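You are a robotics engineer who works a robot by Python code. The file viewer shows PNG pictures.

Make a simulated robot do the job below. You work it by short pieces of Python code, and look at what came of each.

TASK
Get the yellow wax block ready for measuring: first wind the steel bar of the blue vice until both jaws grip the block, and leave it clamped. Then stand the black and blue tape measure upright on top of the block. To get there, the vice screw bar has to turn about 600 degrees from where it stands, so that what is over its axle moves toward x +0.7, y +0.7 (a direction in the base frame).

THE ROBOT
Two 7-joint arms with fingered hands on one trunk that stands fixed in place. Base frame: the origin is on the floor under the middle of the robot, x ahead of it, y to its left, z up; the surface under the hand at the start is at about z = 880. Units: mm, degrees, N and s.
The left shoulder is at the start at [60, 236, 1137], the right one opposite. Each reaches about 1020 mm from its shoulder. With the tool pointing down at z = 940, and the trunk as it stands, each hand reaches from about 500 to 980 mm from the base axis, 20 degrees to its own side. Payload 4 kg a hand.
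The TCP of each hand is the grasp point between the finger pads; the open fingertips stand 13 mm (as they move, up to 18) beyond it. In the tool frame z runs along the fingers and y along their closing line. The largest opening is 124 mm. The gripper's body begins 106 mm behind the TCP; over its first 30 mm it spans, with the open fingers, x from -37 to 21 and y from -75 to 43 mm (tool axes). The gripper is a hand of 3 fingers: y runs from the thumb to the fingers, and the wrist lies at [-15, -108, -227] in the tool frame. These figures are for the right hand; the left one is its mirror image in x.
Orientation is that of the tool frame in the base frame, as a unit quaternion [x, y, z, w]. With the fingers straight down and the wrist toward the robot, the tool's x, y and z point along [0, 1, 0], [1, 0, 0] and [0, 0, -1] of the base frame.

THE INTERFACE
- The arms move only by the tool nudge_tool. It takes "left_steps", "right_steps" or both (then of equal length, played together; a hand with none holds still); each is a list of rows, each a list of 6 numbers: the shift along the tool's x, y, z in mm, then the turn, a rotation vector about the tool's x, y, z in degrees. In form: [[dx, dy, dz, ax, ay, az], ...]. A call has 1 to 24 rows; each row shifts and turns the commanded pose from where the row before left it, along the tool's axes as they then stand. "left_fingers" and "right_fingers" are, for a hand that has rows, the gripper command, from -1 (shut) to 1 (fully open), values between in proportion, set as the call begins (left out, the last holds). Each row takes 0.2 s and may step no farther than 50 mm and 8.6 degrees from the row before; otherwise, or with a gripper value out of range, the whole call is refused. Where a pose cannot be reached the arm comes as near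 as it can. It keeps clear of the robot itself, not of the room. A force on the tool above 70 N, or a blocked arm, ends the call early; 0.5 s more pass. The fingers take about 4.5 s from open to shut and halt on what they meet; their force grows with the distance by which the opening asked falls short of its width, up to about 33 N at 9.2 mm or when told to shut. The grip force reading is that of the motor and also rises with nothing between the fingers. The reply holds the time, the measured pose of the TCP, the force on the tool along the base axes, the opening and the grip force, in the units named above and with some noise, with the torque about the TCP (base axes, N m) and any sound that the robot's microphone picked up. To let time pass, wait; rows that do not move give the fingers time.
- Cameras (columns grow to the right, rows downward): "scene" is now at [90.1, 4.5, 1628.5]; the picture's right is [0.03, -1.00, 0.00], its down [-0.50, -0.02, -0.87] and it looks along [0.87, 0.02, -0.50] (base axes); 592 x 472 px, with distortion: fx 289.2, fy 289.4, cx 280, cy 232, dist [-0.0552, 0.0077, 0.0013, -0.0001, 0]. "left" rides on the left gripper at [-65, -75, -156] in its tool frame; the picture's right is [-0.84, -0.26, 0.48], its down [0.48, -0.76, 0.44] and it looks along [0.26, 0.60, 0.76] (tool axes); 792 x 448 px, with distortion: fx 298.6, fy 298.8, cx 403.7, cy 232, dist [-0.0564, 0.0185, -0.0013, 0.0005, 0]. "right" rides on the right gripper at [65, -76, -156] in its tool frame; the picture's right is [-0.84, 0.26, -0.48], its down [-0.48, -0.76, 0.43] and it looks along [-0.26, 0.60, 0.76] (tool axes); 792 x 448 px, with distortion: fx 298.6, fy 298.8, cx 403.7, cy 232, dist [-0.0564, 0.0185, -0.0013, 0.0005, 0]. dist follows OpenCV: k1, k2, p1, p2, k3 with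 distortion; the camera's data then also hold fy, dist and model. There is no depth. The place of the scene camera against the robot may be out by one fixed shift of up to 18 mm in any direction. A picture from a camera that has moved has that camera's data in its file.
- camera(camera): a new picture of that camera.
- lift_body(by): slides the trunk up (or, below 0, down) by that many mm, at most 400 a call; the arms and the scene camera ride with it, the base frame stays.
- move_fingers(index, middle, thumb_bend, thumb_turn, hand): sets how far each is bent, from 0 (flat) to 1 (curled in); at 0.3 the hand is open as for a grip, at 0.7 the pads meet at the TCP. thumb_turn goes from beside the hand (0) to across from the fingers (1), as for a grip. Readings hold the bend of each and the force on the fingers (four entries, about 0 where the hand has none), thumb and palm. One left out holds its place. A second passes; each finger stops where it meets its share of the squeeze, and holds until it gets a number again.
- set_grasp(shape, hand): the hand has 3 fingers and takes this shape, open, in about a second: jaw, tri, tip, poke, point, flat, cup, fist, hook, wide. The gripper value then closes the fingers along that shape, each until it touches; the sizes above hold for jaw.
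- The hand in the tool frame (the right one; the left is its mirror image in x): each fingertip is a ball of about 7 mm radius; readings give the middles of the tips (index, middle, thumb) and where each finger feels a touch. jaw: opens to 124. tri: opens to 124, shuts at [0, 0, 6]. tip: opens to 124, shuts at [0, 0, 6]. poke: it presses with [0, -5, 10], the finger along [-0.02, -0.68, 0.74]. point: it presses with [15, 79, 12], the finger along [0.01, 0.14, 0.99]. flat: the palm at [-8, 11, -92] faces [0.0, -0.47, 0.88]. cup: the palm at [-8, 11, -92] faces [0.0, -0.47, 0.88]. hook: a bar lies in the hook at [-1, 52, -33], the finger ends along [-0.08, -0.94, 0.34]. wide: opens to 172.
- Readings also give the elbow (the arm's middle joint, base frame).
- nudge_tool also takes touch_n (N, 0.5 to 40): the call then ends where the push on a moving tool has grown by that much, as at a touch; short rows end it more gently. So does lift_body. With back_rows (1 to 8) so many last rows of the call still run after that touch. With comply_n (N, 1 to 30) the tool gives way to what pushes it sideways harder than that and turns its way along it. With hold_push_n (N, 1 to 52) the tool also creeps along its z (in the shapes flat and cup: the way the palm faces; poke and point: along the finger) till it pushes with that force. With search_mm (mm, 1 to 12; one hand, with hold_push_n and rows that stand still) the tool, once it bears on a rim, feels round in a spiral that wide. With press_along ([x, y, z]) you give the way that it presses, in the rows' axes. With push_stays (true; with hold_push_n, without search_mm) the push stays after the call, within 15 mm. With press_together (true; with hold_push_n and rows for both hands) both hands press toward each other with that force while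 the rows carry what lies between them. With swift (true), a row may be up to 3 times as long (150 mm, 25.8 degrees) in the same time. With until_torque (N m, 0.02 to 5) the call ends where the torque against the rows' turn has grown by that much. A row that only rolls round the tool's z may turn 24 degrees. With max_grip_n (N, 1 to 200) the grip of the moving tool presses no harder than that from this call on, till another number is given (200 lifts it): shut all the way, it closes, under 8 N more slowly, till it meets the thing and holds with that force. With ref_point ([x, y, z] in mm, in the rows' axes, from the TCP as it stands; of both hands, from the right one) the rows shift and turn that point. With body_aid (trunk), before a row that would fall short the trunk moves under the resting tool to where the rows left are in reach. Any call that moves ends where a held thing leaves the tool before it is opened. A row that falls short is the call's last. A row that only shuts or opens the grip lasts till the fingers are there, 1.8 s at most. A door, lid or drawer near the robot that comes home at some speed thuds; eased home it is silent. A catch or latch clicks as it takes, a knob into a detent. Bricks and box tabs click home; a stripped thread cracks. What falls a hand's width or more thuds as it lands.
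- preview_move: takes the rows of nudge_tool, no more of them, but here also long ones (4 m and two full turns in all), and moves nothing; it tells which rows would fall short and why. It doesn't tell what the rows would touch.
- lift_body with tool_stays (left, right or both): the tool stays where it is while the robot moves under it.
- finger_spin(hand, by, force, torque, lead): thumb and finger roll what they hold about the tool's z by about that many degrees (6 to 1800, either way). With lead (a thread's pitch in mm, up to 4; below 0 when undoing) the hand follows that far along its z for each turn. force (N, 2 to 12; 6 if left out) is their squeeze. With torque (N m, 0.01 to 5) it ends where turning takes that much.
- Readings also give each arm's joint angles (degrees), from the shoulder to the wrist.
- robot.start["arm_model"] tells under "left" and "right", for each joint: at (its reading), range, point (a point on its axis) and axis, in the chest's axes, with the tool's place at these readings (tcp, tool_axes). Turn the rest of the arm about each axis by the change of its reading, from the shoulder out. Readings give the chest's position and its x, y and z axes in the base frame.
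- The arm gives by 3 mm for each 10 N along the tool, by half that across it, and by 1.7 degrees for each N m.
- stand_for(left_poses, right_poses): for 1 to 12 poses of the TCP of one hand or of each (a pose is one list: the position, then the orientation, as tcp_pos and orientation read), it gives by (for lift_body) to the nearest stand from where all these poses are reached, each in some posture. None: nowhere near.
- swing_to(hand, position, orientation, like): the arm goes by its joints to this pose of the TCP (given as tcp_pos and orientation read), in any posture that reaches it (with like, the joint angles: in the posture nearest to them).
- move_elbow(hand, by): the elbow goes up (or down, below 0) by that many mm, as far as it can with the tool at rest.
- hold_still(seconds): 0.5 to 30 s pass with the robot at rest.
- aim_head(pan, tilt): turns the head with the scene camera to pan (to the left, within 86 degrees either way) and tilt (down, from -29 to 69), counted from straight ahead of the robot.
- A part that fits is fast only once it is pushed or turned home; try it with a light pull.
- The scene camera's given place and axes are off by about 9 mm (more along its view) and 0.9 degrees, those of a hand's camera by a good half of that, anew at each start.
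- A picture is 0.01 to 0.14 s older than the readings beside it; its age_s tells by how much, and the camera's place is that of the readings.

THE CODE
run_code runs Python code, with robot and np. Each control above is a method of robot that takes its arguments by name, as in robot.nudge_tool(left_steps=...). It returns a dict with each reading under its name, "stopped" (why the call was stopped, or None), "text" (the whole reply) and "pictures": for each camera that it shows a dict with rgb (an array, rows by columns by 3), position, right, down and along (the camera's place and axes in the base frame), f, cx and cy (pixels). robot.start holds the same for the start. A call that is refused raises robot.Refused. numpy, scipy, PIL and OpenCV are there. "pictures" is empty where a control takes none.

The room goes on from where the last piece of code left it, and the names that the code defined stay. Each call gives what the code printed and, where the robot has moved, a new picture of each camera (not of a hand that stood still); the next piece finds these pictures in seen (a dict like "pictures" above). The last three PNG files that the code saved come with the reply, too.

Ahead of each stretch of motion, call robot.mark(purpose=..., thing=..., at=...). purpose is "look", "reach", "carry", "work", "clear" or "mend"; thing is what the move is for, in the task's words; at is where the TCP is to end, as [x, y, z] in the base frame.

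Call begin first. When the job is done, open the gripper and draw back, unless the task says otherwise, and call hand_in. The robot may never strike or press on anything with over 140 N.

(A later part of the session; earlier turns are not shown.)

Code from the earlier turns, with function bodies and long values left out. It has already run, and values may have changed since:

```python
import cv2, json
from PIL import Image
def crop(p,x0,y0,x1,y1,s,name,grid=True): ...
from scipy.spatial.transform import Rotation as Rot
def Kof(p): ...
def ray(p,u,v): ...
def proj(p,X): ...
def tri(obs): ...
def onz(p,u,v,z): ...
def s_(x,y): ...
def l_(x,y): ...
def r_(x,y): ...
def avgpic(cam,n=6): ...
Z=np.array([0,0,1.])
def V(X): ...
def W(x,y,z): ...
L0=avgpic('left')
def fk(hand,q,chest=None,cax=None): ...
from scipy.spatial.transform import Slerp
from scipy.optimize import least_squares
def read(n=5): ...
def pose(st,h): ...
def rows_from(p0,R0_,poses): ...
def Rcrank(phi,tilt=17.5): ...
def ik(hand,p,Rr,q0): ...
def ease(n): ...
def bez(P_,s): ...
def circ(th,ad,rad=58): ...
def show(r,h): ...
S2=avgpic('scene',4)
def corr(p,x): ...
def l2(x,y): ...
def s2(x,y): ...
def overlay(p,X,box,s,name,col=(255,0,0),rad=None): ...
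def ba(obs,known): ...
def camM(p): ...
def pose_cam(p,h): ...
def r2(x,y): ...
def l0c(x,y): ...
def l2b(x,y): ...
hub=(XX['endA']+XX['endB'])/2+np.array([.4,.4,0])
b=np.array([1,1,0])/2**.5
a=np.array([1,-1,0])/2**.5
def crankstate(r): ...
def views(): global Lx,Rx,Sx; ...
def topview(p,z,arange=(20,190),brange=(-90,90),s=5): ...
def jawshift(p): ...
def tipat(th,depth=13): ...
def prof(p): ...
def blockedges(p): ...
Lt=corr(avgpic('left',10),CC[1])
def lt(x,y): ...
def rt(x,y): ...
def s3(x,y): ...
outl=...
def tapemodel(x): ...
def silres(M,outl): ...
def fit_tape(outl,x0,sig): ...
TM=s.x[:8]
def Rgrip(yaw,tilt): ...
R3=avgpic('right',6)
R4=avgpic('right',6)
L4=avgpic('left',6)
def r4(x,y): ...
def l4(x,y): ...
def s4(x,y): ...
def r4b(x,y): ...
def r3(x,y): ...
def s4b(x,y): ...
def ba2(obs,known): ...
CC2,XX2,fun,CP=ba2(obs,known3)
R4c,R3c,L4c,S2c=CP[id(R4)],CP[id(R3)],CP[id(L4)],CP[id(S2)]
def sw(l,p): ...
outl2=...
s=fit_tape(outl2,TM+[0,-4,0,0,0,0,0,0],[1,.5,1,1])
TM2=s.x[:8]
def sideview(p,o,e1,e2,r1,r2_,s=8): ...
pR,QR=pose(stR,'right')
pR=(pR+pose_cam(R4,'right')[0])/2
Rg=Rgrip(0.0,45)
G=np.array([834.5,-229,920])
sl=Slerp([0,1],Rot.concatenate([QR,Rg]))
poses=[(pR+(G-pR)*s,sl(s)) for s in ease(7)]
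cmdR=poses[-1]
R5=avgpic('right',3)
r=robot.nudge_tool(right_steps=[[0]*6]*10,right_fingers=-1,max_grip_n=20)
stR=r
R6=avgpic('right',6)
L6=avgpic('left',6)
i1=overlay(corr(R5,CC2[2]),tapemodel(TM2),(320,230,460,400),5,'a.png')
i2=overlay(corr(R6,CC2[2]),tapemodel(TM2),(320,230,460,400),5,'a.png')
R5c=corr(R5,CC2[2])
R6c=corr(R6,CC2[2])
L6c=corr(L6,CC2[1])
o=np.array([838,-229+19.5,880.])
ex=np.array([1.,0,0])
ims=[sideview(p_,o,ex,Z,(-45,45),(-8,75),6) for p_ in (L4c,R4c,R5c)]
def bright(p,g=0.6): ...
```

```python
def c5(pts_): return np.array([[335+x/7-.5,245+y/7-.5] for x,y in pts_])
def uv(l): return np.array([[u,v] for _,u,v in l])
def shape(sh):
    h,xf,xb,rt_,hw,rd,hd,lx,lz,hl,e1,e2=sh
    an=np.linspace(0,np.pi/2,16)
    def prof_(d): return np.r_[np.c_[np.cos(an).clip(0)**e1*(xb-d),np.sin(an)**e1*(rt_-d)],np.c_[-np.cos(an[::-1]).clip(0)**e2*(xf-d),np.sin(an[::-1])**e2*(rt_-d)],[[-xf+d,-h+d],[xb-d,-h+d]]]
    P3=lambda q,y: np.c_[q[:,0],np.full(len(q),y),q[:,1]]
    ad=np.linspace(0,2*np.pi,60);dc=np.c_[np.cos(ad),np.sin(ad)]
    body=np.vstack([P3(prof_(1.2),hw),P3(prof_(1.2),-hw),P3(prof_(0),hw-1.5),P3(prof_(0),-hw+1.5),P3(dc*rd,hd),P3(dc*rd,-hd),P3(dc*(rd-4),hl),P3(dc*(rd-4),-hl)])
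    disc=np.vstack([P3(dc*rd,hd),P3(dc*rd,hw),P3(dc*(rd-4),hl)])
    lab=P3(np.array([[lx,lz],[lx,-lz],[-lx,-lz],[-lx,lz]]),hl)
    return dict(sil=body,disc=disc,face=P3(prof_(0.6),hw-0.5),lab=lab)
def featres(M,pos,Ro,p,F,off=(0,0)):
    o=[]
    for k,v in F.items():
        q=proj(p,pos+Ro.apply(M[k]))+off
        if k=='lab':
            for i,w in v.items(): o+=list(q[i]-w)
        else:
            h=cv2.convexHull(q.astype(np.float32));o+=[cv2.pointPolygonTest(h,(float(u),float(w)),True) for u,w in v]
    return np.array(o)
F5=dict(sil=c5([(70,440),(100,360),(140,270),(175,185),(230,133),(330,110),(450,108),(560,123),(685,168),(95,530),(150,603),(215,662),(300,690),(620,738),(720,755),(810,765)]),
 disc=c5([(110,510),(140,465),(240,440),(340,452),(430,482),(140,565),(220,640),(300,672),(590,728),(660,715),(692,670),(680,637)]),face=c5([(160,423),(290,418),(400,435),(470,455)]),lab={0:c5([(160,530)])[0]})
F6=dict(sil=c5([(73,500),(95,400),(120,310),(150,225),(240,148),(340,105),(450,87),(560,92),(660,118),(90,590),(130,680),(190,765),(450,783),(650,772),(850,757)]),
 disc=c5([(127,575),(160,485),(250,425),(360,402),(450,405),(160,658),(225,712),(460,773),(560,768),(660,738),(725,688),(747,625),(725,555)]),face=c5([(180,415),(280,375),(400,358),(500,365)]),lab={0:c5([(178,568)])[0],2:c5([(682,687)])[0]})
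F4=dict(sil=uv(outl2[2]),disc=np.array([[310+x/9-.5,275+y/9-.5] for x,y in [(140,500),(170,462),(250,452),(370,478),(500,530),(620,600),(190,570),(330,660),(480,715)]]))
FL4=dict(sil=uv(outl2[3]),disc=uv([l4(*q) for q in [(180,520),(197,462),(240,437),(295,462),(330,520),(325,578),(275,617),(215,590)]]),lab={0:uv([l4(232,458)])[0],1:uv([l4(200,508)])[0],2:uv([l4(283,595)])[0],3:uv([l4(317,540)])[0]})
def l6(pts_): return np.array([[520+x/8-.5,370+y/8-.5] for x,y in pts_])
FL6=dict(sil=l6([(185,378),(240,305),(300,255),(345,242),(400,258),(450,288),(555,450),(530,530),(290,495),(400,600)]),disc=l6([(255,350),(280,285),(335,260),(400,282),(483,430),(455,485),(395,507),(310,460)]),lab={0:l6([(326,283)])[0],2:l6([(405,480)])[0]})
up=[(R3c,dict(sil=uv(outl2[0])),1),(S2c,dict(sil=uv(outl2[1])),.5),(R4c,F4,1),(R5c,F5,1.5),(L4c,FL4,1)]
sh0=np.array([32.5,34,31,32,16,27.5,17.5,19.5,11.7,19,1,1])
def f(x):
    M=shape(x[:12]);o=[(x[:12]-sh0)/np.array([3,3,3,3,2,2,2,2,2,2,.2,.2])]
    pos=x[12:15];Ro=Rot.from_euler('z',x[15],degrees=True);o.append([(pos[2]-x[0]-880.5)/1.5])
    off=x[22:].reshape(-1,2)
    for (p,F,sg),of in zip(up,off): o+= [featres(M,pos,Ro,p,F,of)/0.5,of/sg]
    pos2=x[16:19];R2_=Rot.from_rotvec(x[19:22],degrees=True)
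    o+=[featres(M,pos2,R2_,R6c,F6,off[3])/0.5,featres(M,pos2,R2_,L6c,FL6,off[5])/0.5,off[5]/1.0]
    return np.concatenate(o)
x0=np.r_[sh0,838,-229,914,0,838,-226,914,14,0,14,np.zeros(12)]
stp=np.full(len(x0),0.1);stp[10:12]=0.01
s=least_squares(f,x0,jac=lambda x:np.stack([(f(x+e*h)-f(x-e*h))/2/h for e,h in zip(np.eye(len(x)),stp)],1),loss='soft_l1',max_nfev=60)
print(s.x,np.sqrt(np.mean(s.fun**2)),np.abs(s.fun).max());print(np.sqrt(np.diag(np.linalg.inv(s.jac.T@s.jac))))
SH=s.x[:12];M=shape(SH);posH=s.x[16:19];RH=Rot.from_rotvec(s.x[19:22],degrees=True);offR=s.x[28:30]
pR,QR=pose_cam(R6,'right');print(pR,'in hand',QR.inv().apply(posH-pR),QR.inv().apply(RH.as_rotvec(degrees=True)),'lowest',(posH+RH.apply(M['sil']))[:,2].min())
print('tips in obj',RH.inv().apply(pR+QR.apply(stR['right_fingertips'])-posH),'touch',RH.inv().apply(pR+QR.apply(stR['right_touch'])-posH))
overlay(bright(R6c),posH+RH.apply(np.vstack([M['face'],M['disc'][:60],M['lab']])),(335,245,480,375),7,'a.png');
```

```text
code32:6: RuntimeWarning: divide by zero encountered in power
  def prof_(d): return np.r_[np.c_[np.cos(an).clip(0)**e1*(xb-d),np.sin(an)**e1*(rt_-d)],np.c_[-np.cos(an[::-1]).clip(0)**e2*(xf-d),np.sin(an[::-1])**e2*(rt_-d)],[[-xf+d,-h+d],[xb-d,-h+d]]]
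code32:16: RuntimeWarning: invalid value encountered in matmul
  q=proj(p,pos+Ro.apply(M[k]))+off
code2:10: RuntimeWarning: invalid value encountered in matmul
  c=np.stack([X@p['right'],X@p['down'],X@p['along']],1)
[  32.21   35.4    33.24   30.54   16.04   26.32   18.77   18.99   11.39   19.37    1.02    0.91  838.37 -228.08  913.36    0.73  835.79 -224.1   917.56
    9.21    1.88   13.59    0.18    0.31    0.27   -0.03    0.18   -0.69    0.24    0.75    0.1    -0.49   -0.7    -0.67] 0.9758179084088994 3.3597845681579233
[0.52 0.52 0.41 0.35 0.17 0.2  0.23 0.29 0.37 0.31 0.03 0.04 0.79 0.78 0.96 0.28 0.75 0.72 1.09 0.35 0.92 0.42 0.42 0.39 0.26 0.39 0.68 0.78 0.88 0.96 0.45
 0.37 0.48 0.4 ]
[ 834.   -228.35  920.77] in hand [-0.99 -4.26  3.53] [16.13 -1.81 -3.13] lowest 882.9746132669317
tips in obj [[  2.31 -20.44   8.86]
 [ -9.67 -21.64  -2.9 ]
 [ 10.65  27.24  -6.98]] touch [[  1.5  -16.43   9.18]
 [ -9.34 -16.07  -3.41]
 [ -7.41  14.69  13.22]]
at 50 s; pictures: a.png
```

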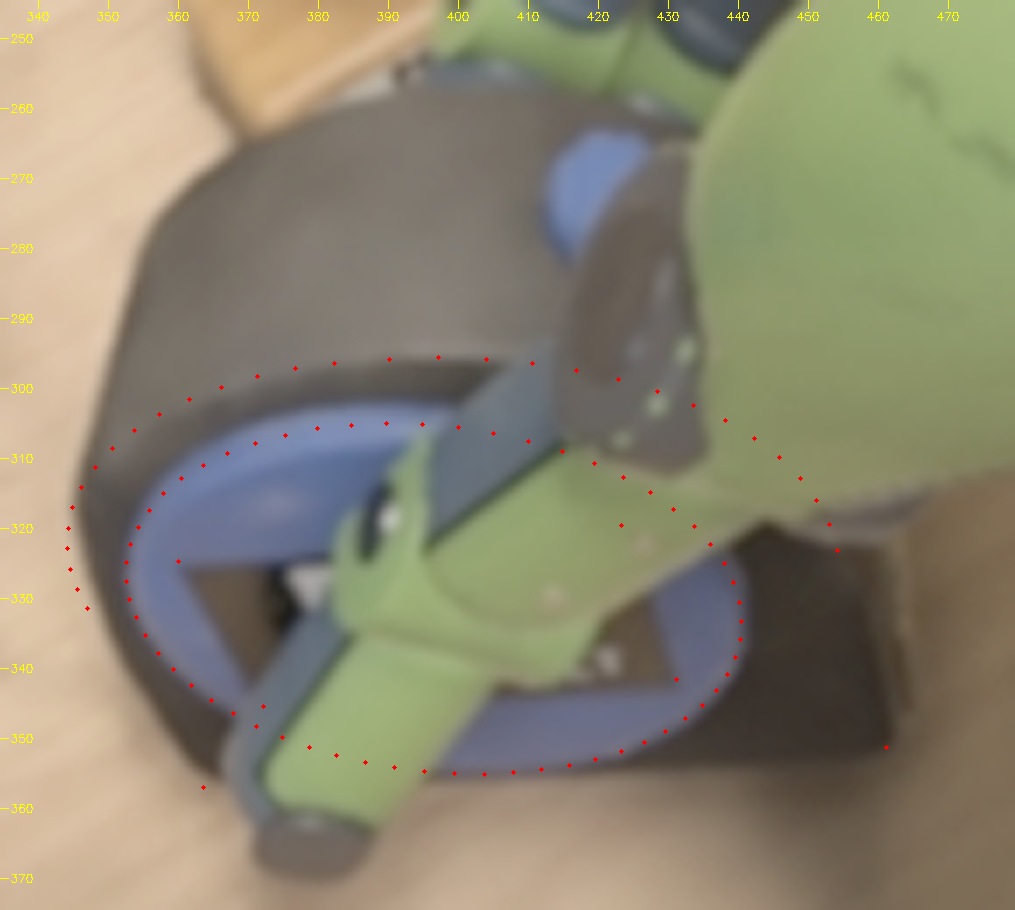

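```python
pR=(pose(stR,'right')[0]+pose_cam(R6,'right')[0])/2;QR=pose_cam(R6,'right')[1]
oh=QR.inv().apply(posH-pR);Rh=QR.inv()*RH
blk=np.mean([XX2['blk%d'%i] for i in (1,2,3,4)],0);print(blk)
Rot_t=Rot.from_euler('z',45,degrees=True);Qp=Rot_t*Rh.inv()
objT=blk+SH[0]*Z+1.0*b;hover=objT+32*Z
sl=Slerp([0,1],Rot.concatenate([QR,Qp]))
poses=[];ob=[]
for s in ease(23):
    Q=sl(np.clip((s-0.04)/0.92,0,1));o_=bez([posH,posH+[-10,0,200],hover+[-10,-40,95],hover],s);poses.append((o_-Q.apply(oh),Q));ob.append(o_)
print(np.array(ob).round())
rows=rows_from(pR,QR,poses);rr=np.array(rows);print(np.linalg.norm(rr[:,:3],axis=1).max(),np.linalg.norm(rr[:,3:],axis=1).max())
tx=robot.preview_move(right_steps=rows_from(pR,QR,poses+[(objT-Qp.apply(oh),Qp)]))['text'];print(tx)
print(ik('right',*poses[-1],np.array(stR['right_joint angles'])))
assert 'every row is in reach' in tx
robot.mark(purpose='carry',thing='black and blue tape measure',at=poses[-1][0].tolist())
r=robot.nudge_tool(right_steps=rows);show(r,'right');stR=r;cmdR=poses[-1];print(r.get('right_touch'),cmdR[0],cmdR[1].as_quat())
R7=avgpic('right',6);R7['id']=2;L7=avgpic('left',6);L7['id']=1;S7=avgpic('scene',6);S7['id']=0
crop(bright(R7),335,245,480,375,7,'a.png');crop(bright(L7,.8),360,200,500,360,6,'b.png');crop(bright(S7,.8),190,235,270,315,12,'c.png')
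```

```text
[854.19 219.62 994.21]
[[ 836. -224.  921.]
 [ 835. -224.  930.]
 [ 835. -222.  944.]
 [ 834. -217.  963.]
 [ 833. -208.  983.]
 [ 833. -193. 1005.]
 [ 833. -173. 1027.]
 [ 833. -146. 1047.]
 [ 834. -114. 1066.]
 [ 835.  -78. 1082.]
 [ 837.  -38. 1094.]
 [ 839.    4. 1102.]
 [ 841.   45. 1107.]
 [ 843.   84. 1109.]
 [ 845.  119. 1107.]
 [ 847.  148. 1102.]
 [ 849.  173. 1095.]
 [ 851.  191. 1087.]
 [ 852.  204. 1079.]
 [ 853.  212. 1071.]
 [ 854.  217. 1064.]
 [ 855.  220. 1060.]
 [ 855.  220. 1058.]]
42.404103507957 2.317572060854391
every row is in reach
right fingertips at the last pose, as now bent (base frame): [[873.0, 207.0, 1037.0], [866.0, 198.0, 1026.0], [846.0, 247.0, 1022.0]]
(array([-58.94,  96.41, -81.59,  42.44,  14.02,  40.9 , 119.08]), np.float64(0.015992157164856066))
t 54.8 stopped None
  tcp_pos [858.2, 216.0, 1063.5]
  orientation [0.869, 0.274, 0.41, -0.042]
  contact_force [0.1, 0.3, -2.1]
  moment [-0.02, 0.0, 0.0]
  finger_gap 36.0
  bend [0.64, 0.63, 0.51, 1.0]
  finger forces [11.3, 6.7, 0.0, 0.0, 17.8, 0.0]
  fingertips [[7.5, 16.4, 6.0], [-9.4, 17.9, 5.8], [-1.5, -33.3, 7.6]]
  joint angles [-59.3, 95.3, -79.8, 43.8, 12.0, 39.9, 119.8]
  elbow [295.7, 79.6, 1205.9]
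  chest [2.2, 2.7, 1136.0]
[[7.8, 11.6, 4.8], [-9.2, 12.6, 5.2], [1.6, -15.2, -15.7]] [ 855.37  215.92 1062.68] [-0.87 -0.28 -0.41  0.04]
at 55 s; pictures: scene, right, a.png, b.png, c.png
```

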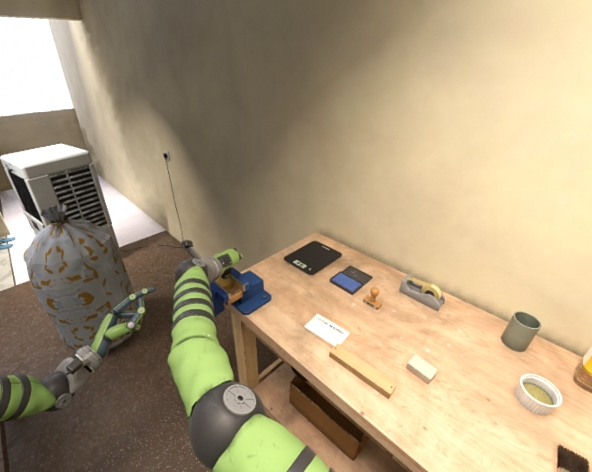

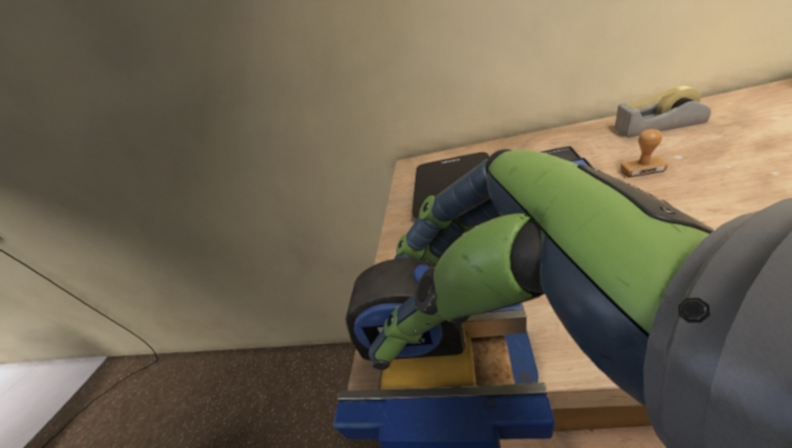

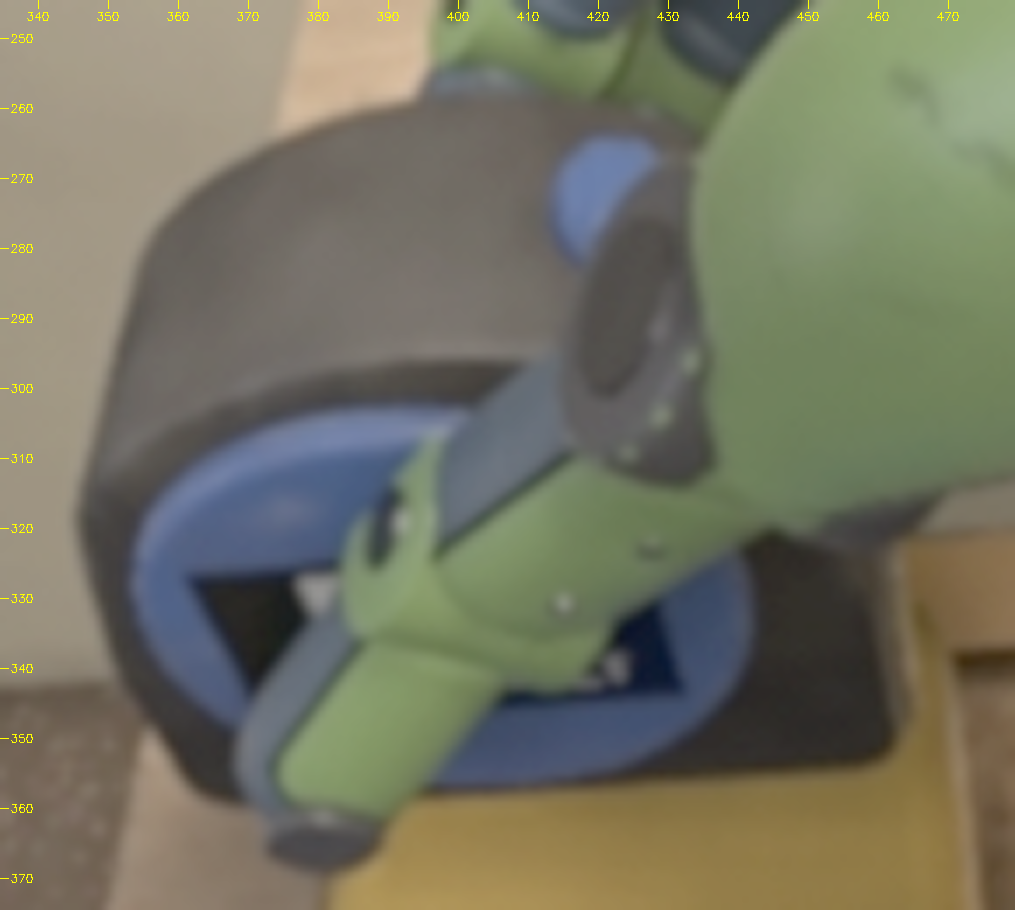

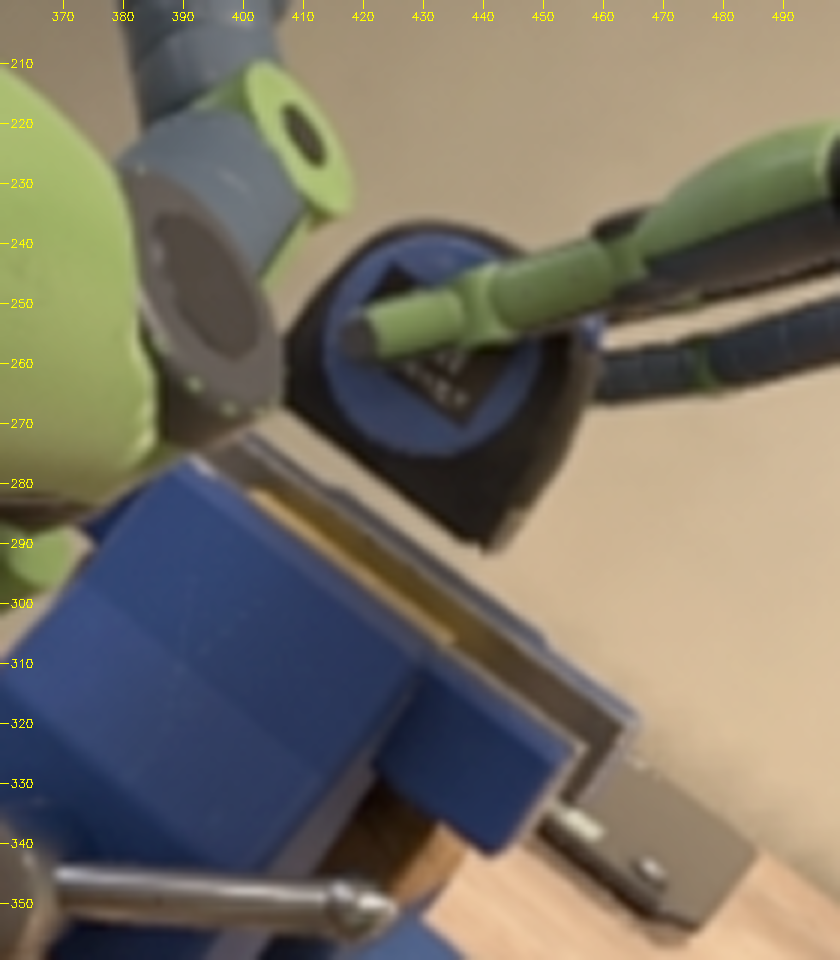

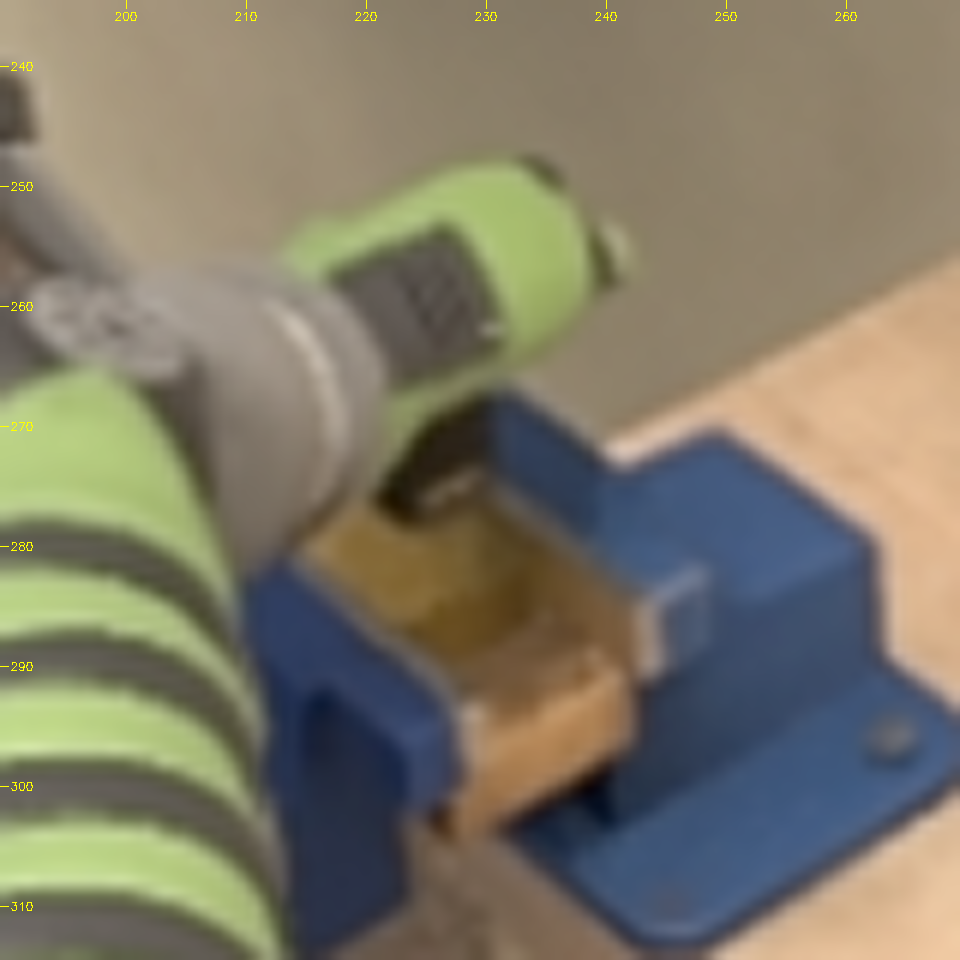

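```python
R7c,L7c,S7c=corr(R7,CC2[2]),corr(L7,CC2[1]),corr(S7,CC2[0])
F7=dict(sil=c5([(76,515),(98,410),(122,320),(152,232),(240,155),(340,113),(450,97),(560,100),(660,127),(92,600),(135,700),(195,790),(450,795),(650,780),(850,765)]),
 disc=c5([(131,585),(163,495),(253,432),(365,406),(460,409),(165,670),(228,728),(460,786),(560,778),(660,745),(730,690),(753,620),(735,555)]),face=c5([(180,420),(280,380),(400,358),(520,362)]),lab={0:c5([(188,578)])[0],2:c5([(686,692)])[0]})
def l7(pts_): return np.array([[360+x/6-.5,200+y/6-.5] for x,y in pts_])
FL7=dict(sil=l7([(290,330),(335,262),(380,228),(425,219),(480,230),(525,255),(594,400),(560,465),(300,420),(380,480),(460,540)]),disc=l7([(322,355),(350,275),(420,233),(490,252),(540,370),(500,430),(425,457),(355,428)]),lab={0:l7([(396,260)])[0],2:l7([(465,431)])[0]})
pR7,QR7=pose_cam(R7,'right');pos0=pR7+QR7.apply(oh);Ro0=QR7*Rh
def f(x):
    pos=pos0+x[:3];Ro=Rot.from_rotvec(x[3:6],degrees=True)*Ro0
    return np.r_[featres(M,pos,Ro,R7c,F7,offR)/.5,featres(M,pos,Ro,L7c,FL7,x[6:8])/.5,x[6:8]/1.5]
s=least_squares(f,np.zeros(8),jac=lambda x:np.stack([(f(x+e*.1)-f(x-e*.1))/.2 for e in np.eye(8)],1),loss='soft_l1');print(s.x,np.sqrt(np.mean(s.fun**2)))
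pos7=pos0+s.x[:3];Ro7=Rot.from_rotvec(s.x[3:6],degrees=True)*Ro0
print(pR7,V(pos7),V(objT),(Rot_t.inv()*Ro7).as_rotvec(degrees=True))
print('touch',Ro7.inv().apply(pR7+QR7.apply(stR['right_touch'])-pos7))
vp=np.array([XX2[k] for k in ['blk1','blk2','blk3','blk4','fj1','fj2','bolt']]+[XX2[k]+12.6*a for k in ['mj1','mj2','fronttop','jawc','frontmid']])
foot=np.array([[x,y,-SH[0]] for x in (-SH[1],SH[2]) for y in (-16,16)])
overlay(bright(R7c),vp,(320,290,570,448),5,'a.png');overlay(L7c,np.vstack([vp,pos7+Ro7.apply(foot)]),(360,220,490,360),7,'b.png');overlay(S7c,np.vstack([vp,pos7+Ro7.apply(foot)]),(200,255,270,310),14,'c.png');
```

```text
[ 0.15 -0.   -0.56  1.49  0.09  1.52 -0.54 -0.73] 0.8848369272448556
[ 857.28  216.35 1064.16] [111.98  11.1  132.57] [110.84   9.31  99.61] [ 1.55 -1.3   1.39]
touch [[  2.75 -16.05   9.46]
 [ -8.97 -16.29  -2.89]
 [ -8.48  16.08  13.8 ]]
at 55 s; pictures: a.png, b.png, c.png
```

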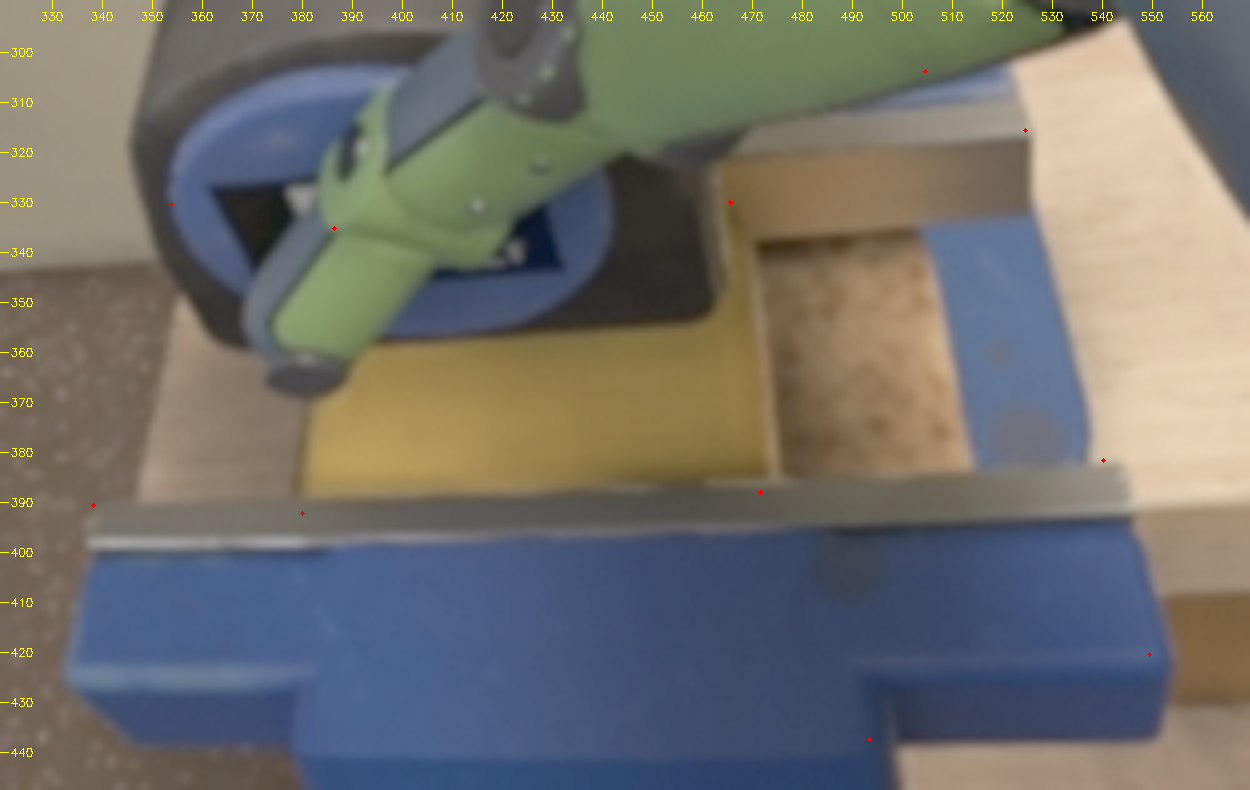

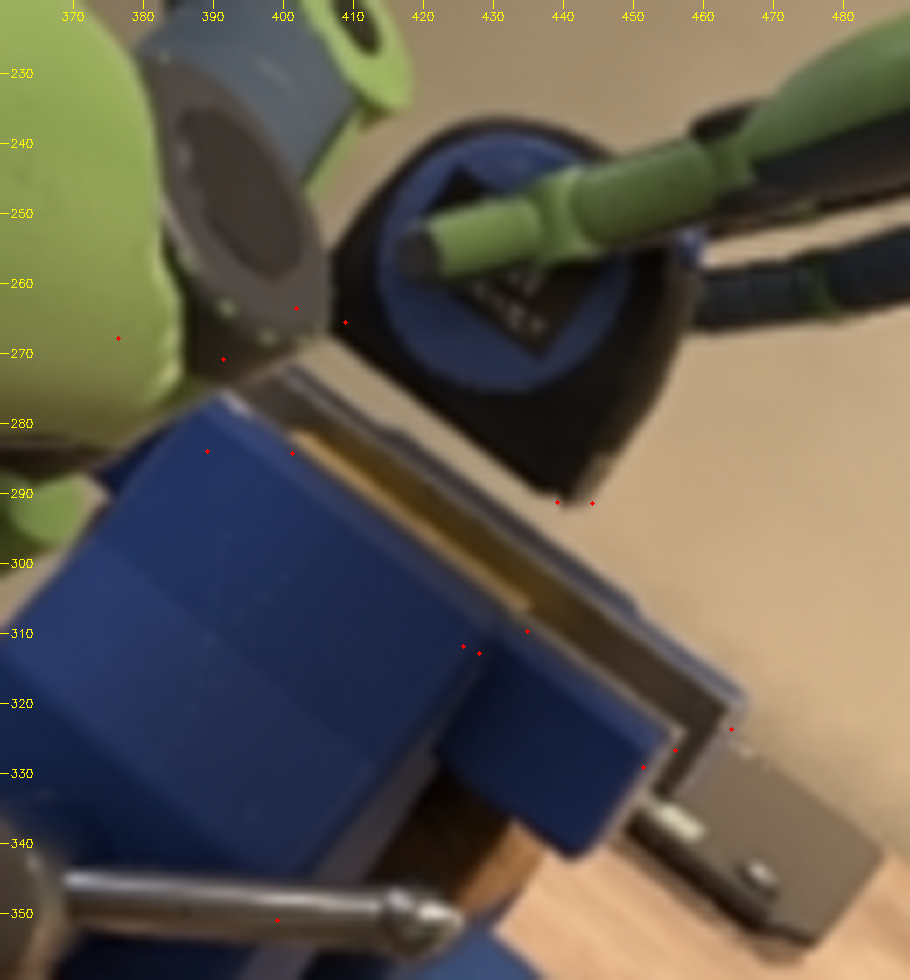

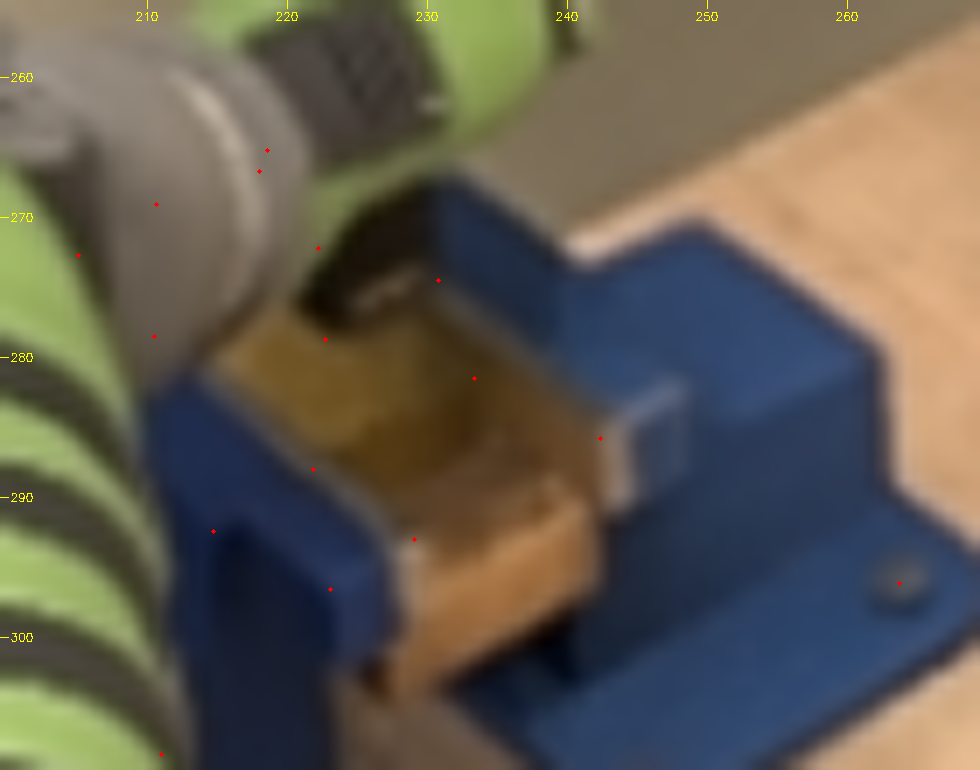

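```python
oh=QR7.inv().apply(pos7-pR7);Rh=QR7.inv()*Ro7;Qp=Rot_t*Rh.inv()
v0=V(pos7);sl=Slerp([0,1],Rot.concatenate([QR7,Qp]))
poses=[]
for i,z in enumerate(np.r_[v0[2]-4.8*np.arange(1,6),v0[2]-24-np.array([2.5]),v0[2]-26.5-1.2*np.arange(1,14)]):
    w=min(1,(i+1)/4);Q=sl(w);o_=W(v0[0]+(111-v0[0])*w,v0[1]+(8.3-v0[1])*w,z);poses.append((o_-Q.apply(oh),Q))
robot.mark(purpose='carry',thing='black and blue tape measure',at=(W(111,8.3,100)-Qp.apply(oh)).tolist())
r=robot.nudge_tool(right_steps=rows_from(pR7,QR7,poses),touch_n=3.5);show(r,'right');stR=r;print(r.get('right_touch'))
R8=avgpic('right',6);L8=avgpic('left',6);S8=avgpic('scene',6)
pR,QR=pose_cam(R8,'right');print(V(pR+QR.apply(oh)),(Rot_t.inv()*QR*Rh).as_rotvec(degrees=True))
crop(bright(R8),320,240,570,410,5,'a.png');crop(bright(L8,.8),360,220,490,360,7,'b.png');crop(bright(S8,.8),200,255,270,310,14,'c.png')
```

```text
t 56.9 stopped stopped in row 8 (right hand): the force on the tool changed by as much as was asked; the commanded pose now lies on the row's line, as far along as the tool got
  tcp_pos [854.9, 213.8, 1037.3]
  orientation [0.873, 0.269, 0.407, -0.02]
  contact_force [-0.4, -0.1, -1.4]
  moment [-0.01, -0.02, -0.03]
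  finger_gap 35.4
  bend [0.63, 0.62, 0.52, 1.0]
  finger forces [10.3, 6.1, 0.0, 0.0, 16.0, 0.0]
  fingertips [[7.5, 16.4, 6.0], [-8.9, 18.3, 5.4], [0.7, -31.7, 9.3]]
  joint angles [-59.2, 98.3, -81.2, 42.8, 11.0, 41.8, 122.7]
  elbow [292.5, 83.8, 1186.5]
  chest [2.1, 2.7, 1136.0]
[[7.5, 11.7, 4.9], [-8.5, 12.6, 4.7], [2.8, -14.7, -15.4]]
[112.49   7.38 108.13] [-0.01  0.05 -0.26]
at 57 s; pictures: scene, right, a.png, b.png, c.png
```

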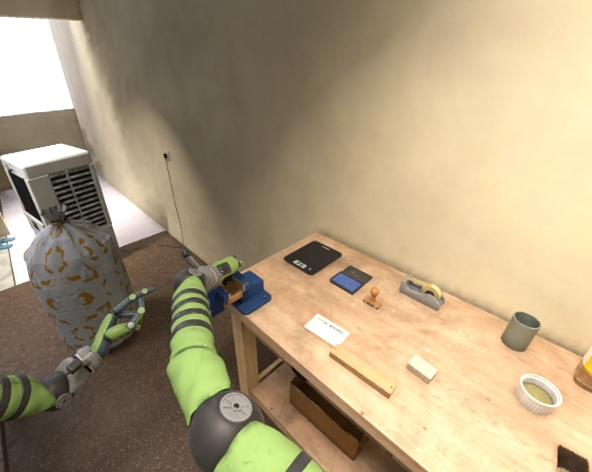

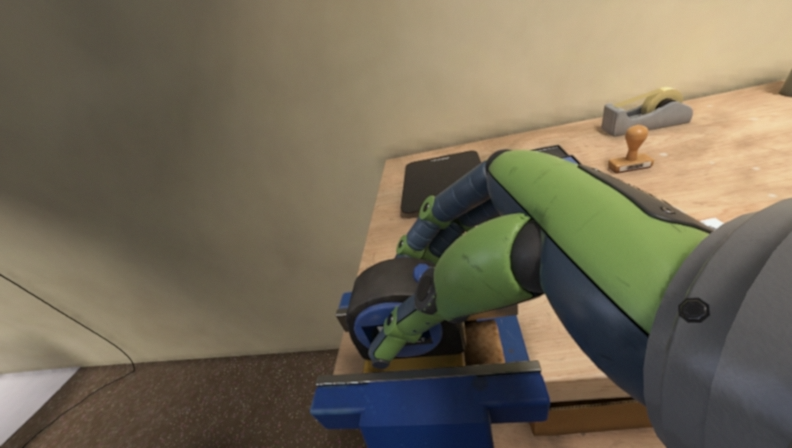

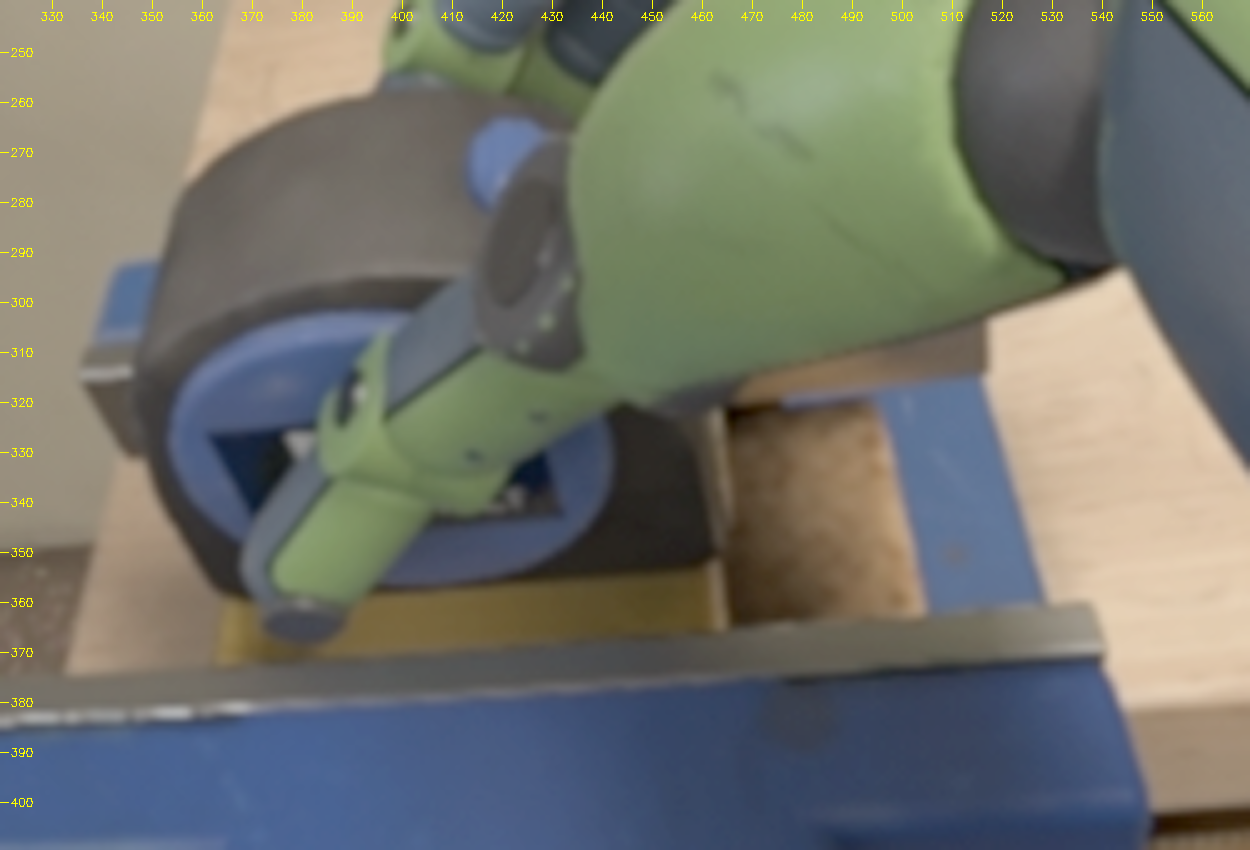

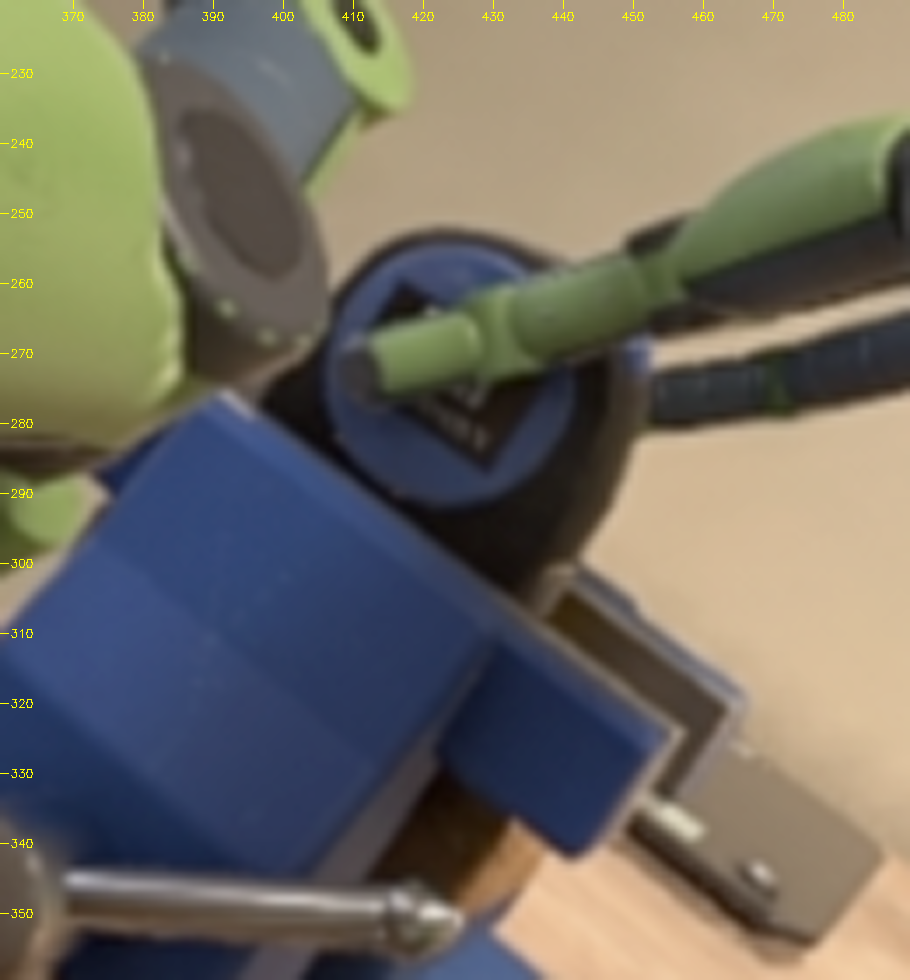

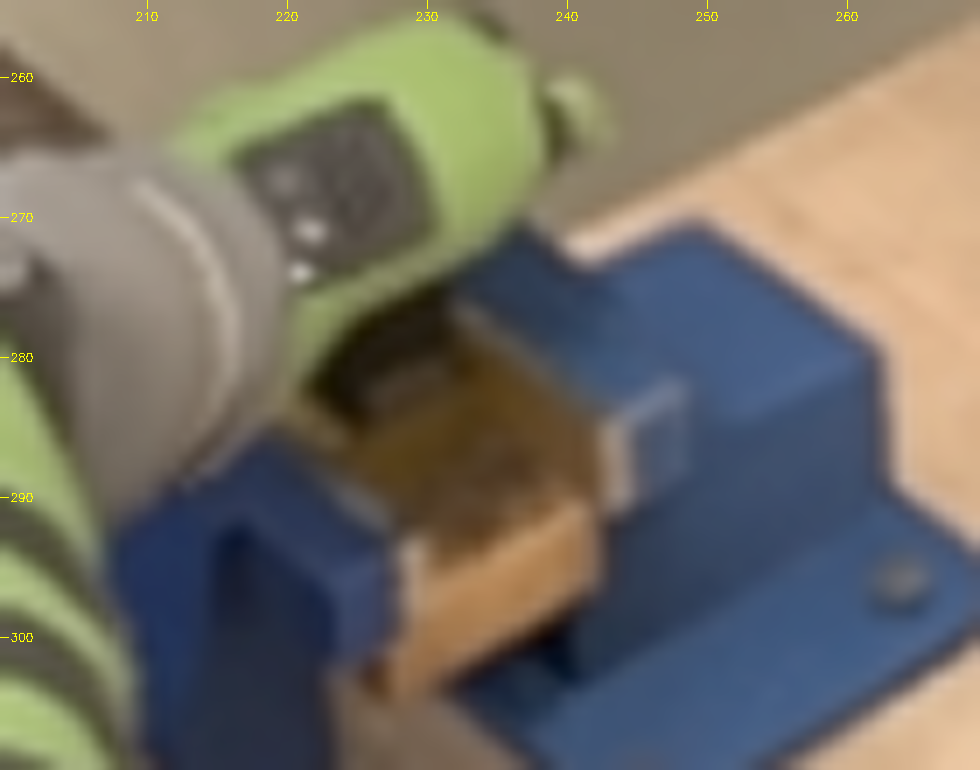

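```python
R8c,L8c,S8c=corr(R8,CC2[2]),corr(L8,CC2[1]),corr(S8,CC2[0])
def r8(x,y): return (R8c,320+x/5-.5,240+y/5-.5)
def r7(x,y): return (R7c,320+x/5-.5,290+y/5-.5)
def l8(x,y): return (L8c,360+x/7-.5,220+y/7-.5)
print('cams',V(R8c['position']),V(L8c['position']))
for k,o in {'mj2':[r8(1090,603),r7(1122,463),l8(683,733)],'fj2':[r7(1031,138),l8(728,706)],'jawc':[r8(1148,812),r7(1168,655),l8(655,747)],'blk3':[r7(742,200),l8(530,603)]}.items():
    X,e=tri(o);print(k,V(X),X[2],e)
for z in (998,1002,1006):
    print(z,'tape near edge',V(onz(*r8(690,571),z)),V(onz(*r8(420,587),z)),'mj edge',V(onz(*r8(700,633),z)),'fj edge',V(onz(*r8(100,378),z)),V(onz(*r8(800,363),z)),V(onz(*r7(900,145),z)))
pos8=pR+QR.apply(oh);Ro8=QR*Rh;print(np.array([V(x) for x in pos8+Ro8.apply(foot)]))
def onplane(p,u,v,n,d0):
    o,d=ray(p,u,v);return o+d*(d0-(o-hub)@n)/(d@n)
L0c=CP[id(L0)]
for nm,q in {'L7 jaw top':l8(520,553),'L7 blk':l8(480,563),'L0 jaw top':(L0c,450+450/6-.5,70+240/6-.5),'L0 blk':(L0c,450+450/6-.5,70+269/6-.5),'L0 jaw bot':(L0c,450+680/6-.5,70+307/6-.5),'R7 top':r7(735,153),'R7 blk':r7(742,200),'R7 bot':r7(800,238)}.items(): print(nm,V(onplane(*q,a,136)))
S8=avgpic('scene',12);S8c=corr(S8,CC2[0])
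overlay(bright(S8c,.55),np.vstack([vp,pos8+Ro8.apply(foot)]),(212,268,252,300),24,'a.png');
crop(bright(R7,.5),445,305,500,365,15,'b.png');crop(bright(R8,.5),435,305,490,375,14,'c.png')
```

```text
cams [-10.37 -37.61 257.57] [-314.33 -116.63  163.  ]
mj2 [ 83.94 -71.09  80.63] 1007.4422192757454 [1.11 0.98 1.3 ]
fj2 [131.33 -70.13  80.86] 1007.6705291551484 [1.3 1.3]
jawc [ 61.32 -70.72  80.16] 1006.9741297229908 [0.43 0.51 0.92]
blk3 [129.51 -25.32  73.83] 1000.6408392253351 [2.17 2.17]
998 tape near edge [ 99.17 -24.63  71.19] [99.92 12.59 71.19] mj edge [ 90.35 -25.18  71.19] fj edge [142.06  70.23  71.19] [131.   -43.57  71.19] [139.27 -52.98  71.19]
1002 tape near edge [ 96.81 -24.91  75.19] [97.55 11.51 75.19] mj edge [ 88.19 -25.45  75.19] fj edge [138.79  67.91  75.19] [127.97 -43.44  75.19] [136.55 -52.75  75.19]
1006 tape near edge [ 94.46 -25.18  79.19] [95.18 10.43 79.19] mj edge [ 86.03 -25.72  79.19] fj edge [135.52  65.6   79.19] [124.94 -43.32  79.19] [133.83 -52.53  79.19]
[[128.33 -28.12  75.95]
 [ 96.33 -27.97  75.95]
 [128.65  40.52  75.89]
 [ 96.65  40.67  75.88]]
L7 jaw top [136.   -13.95  79.84]
L7 blk [136.    -7.68  72.78]
L0 jaw top [136.     4.06  78.31]
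L0 blk [136.     5.79  68.35]
L0 jaw bot [136.   -48.19  53.44]
R7 top [136.   -27.31  77.98]
R7 blk [136.   -26.83  64.66]
R7 bot [136.   -35.03  51.88]
at 57 s; pictures: a.png, b.png, c.png
```

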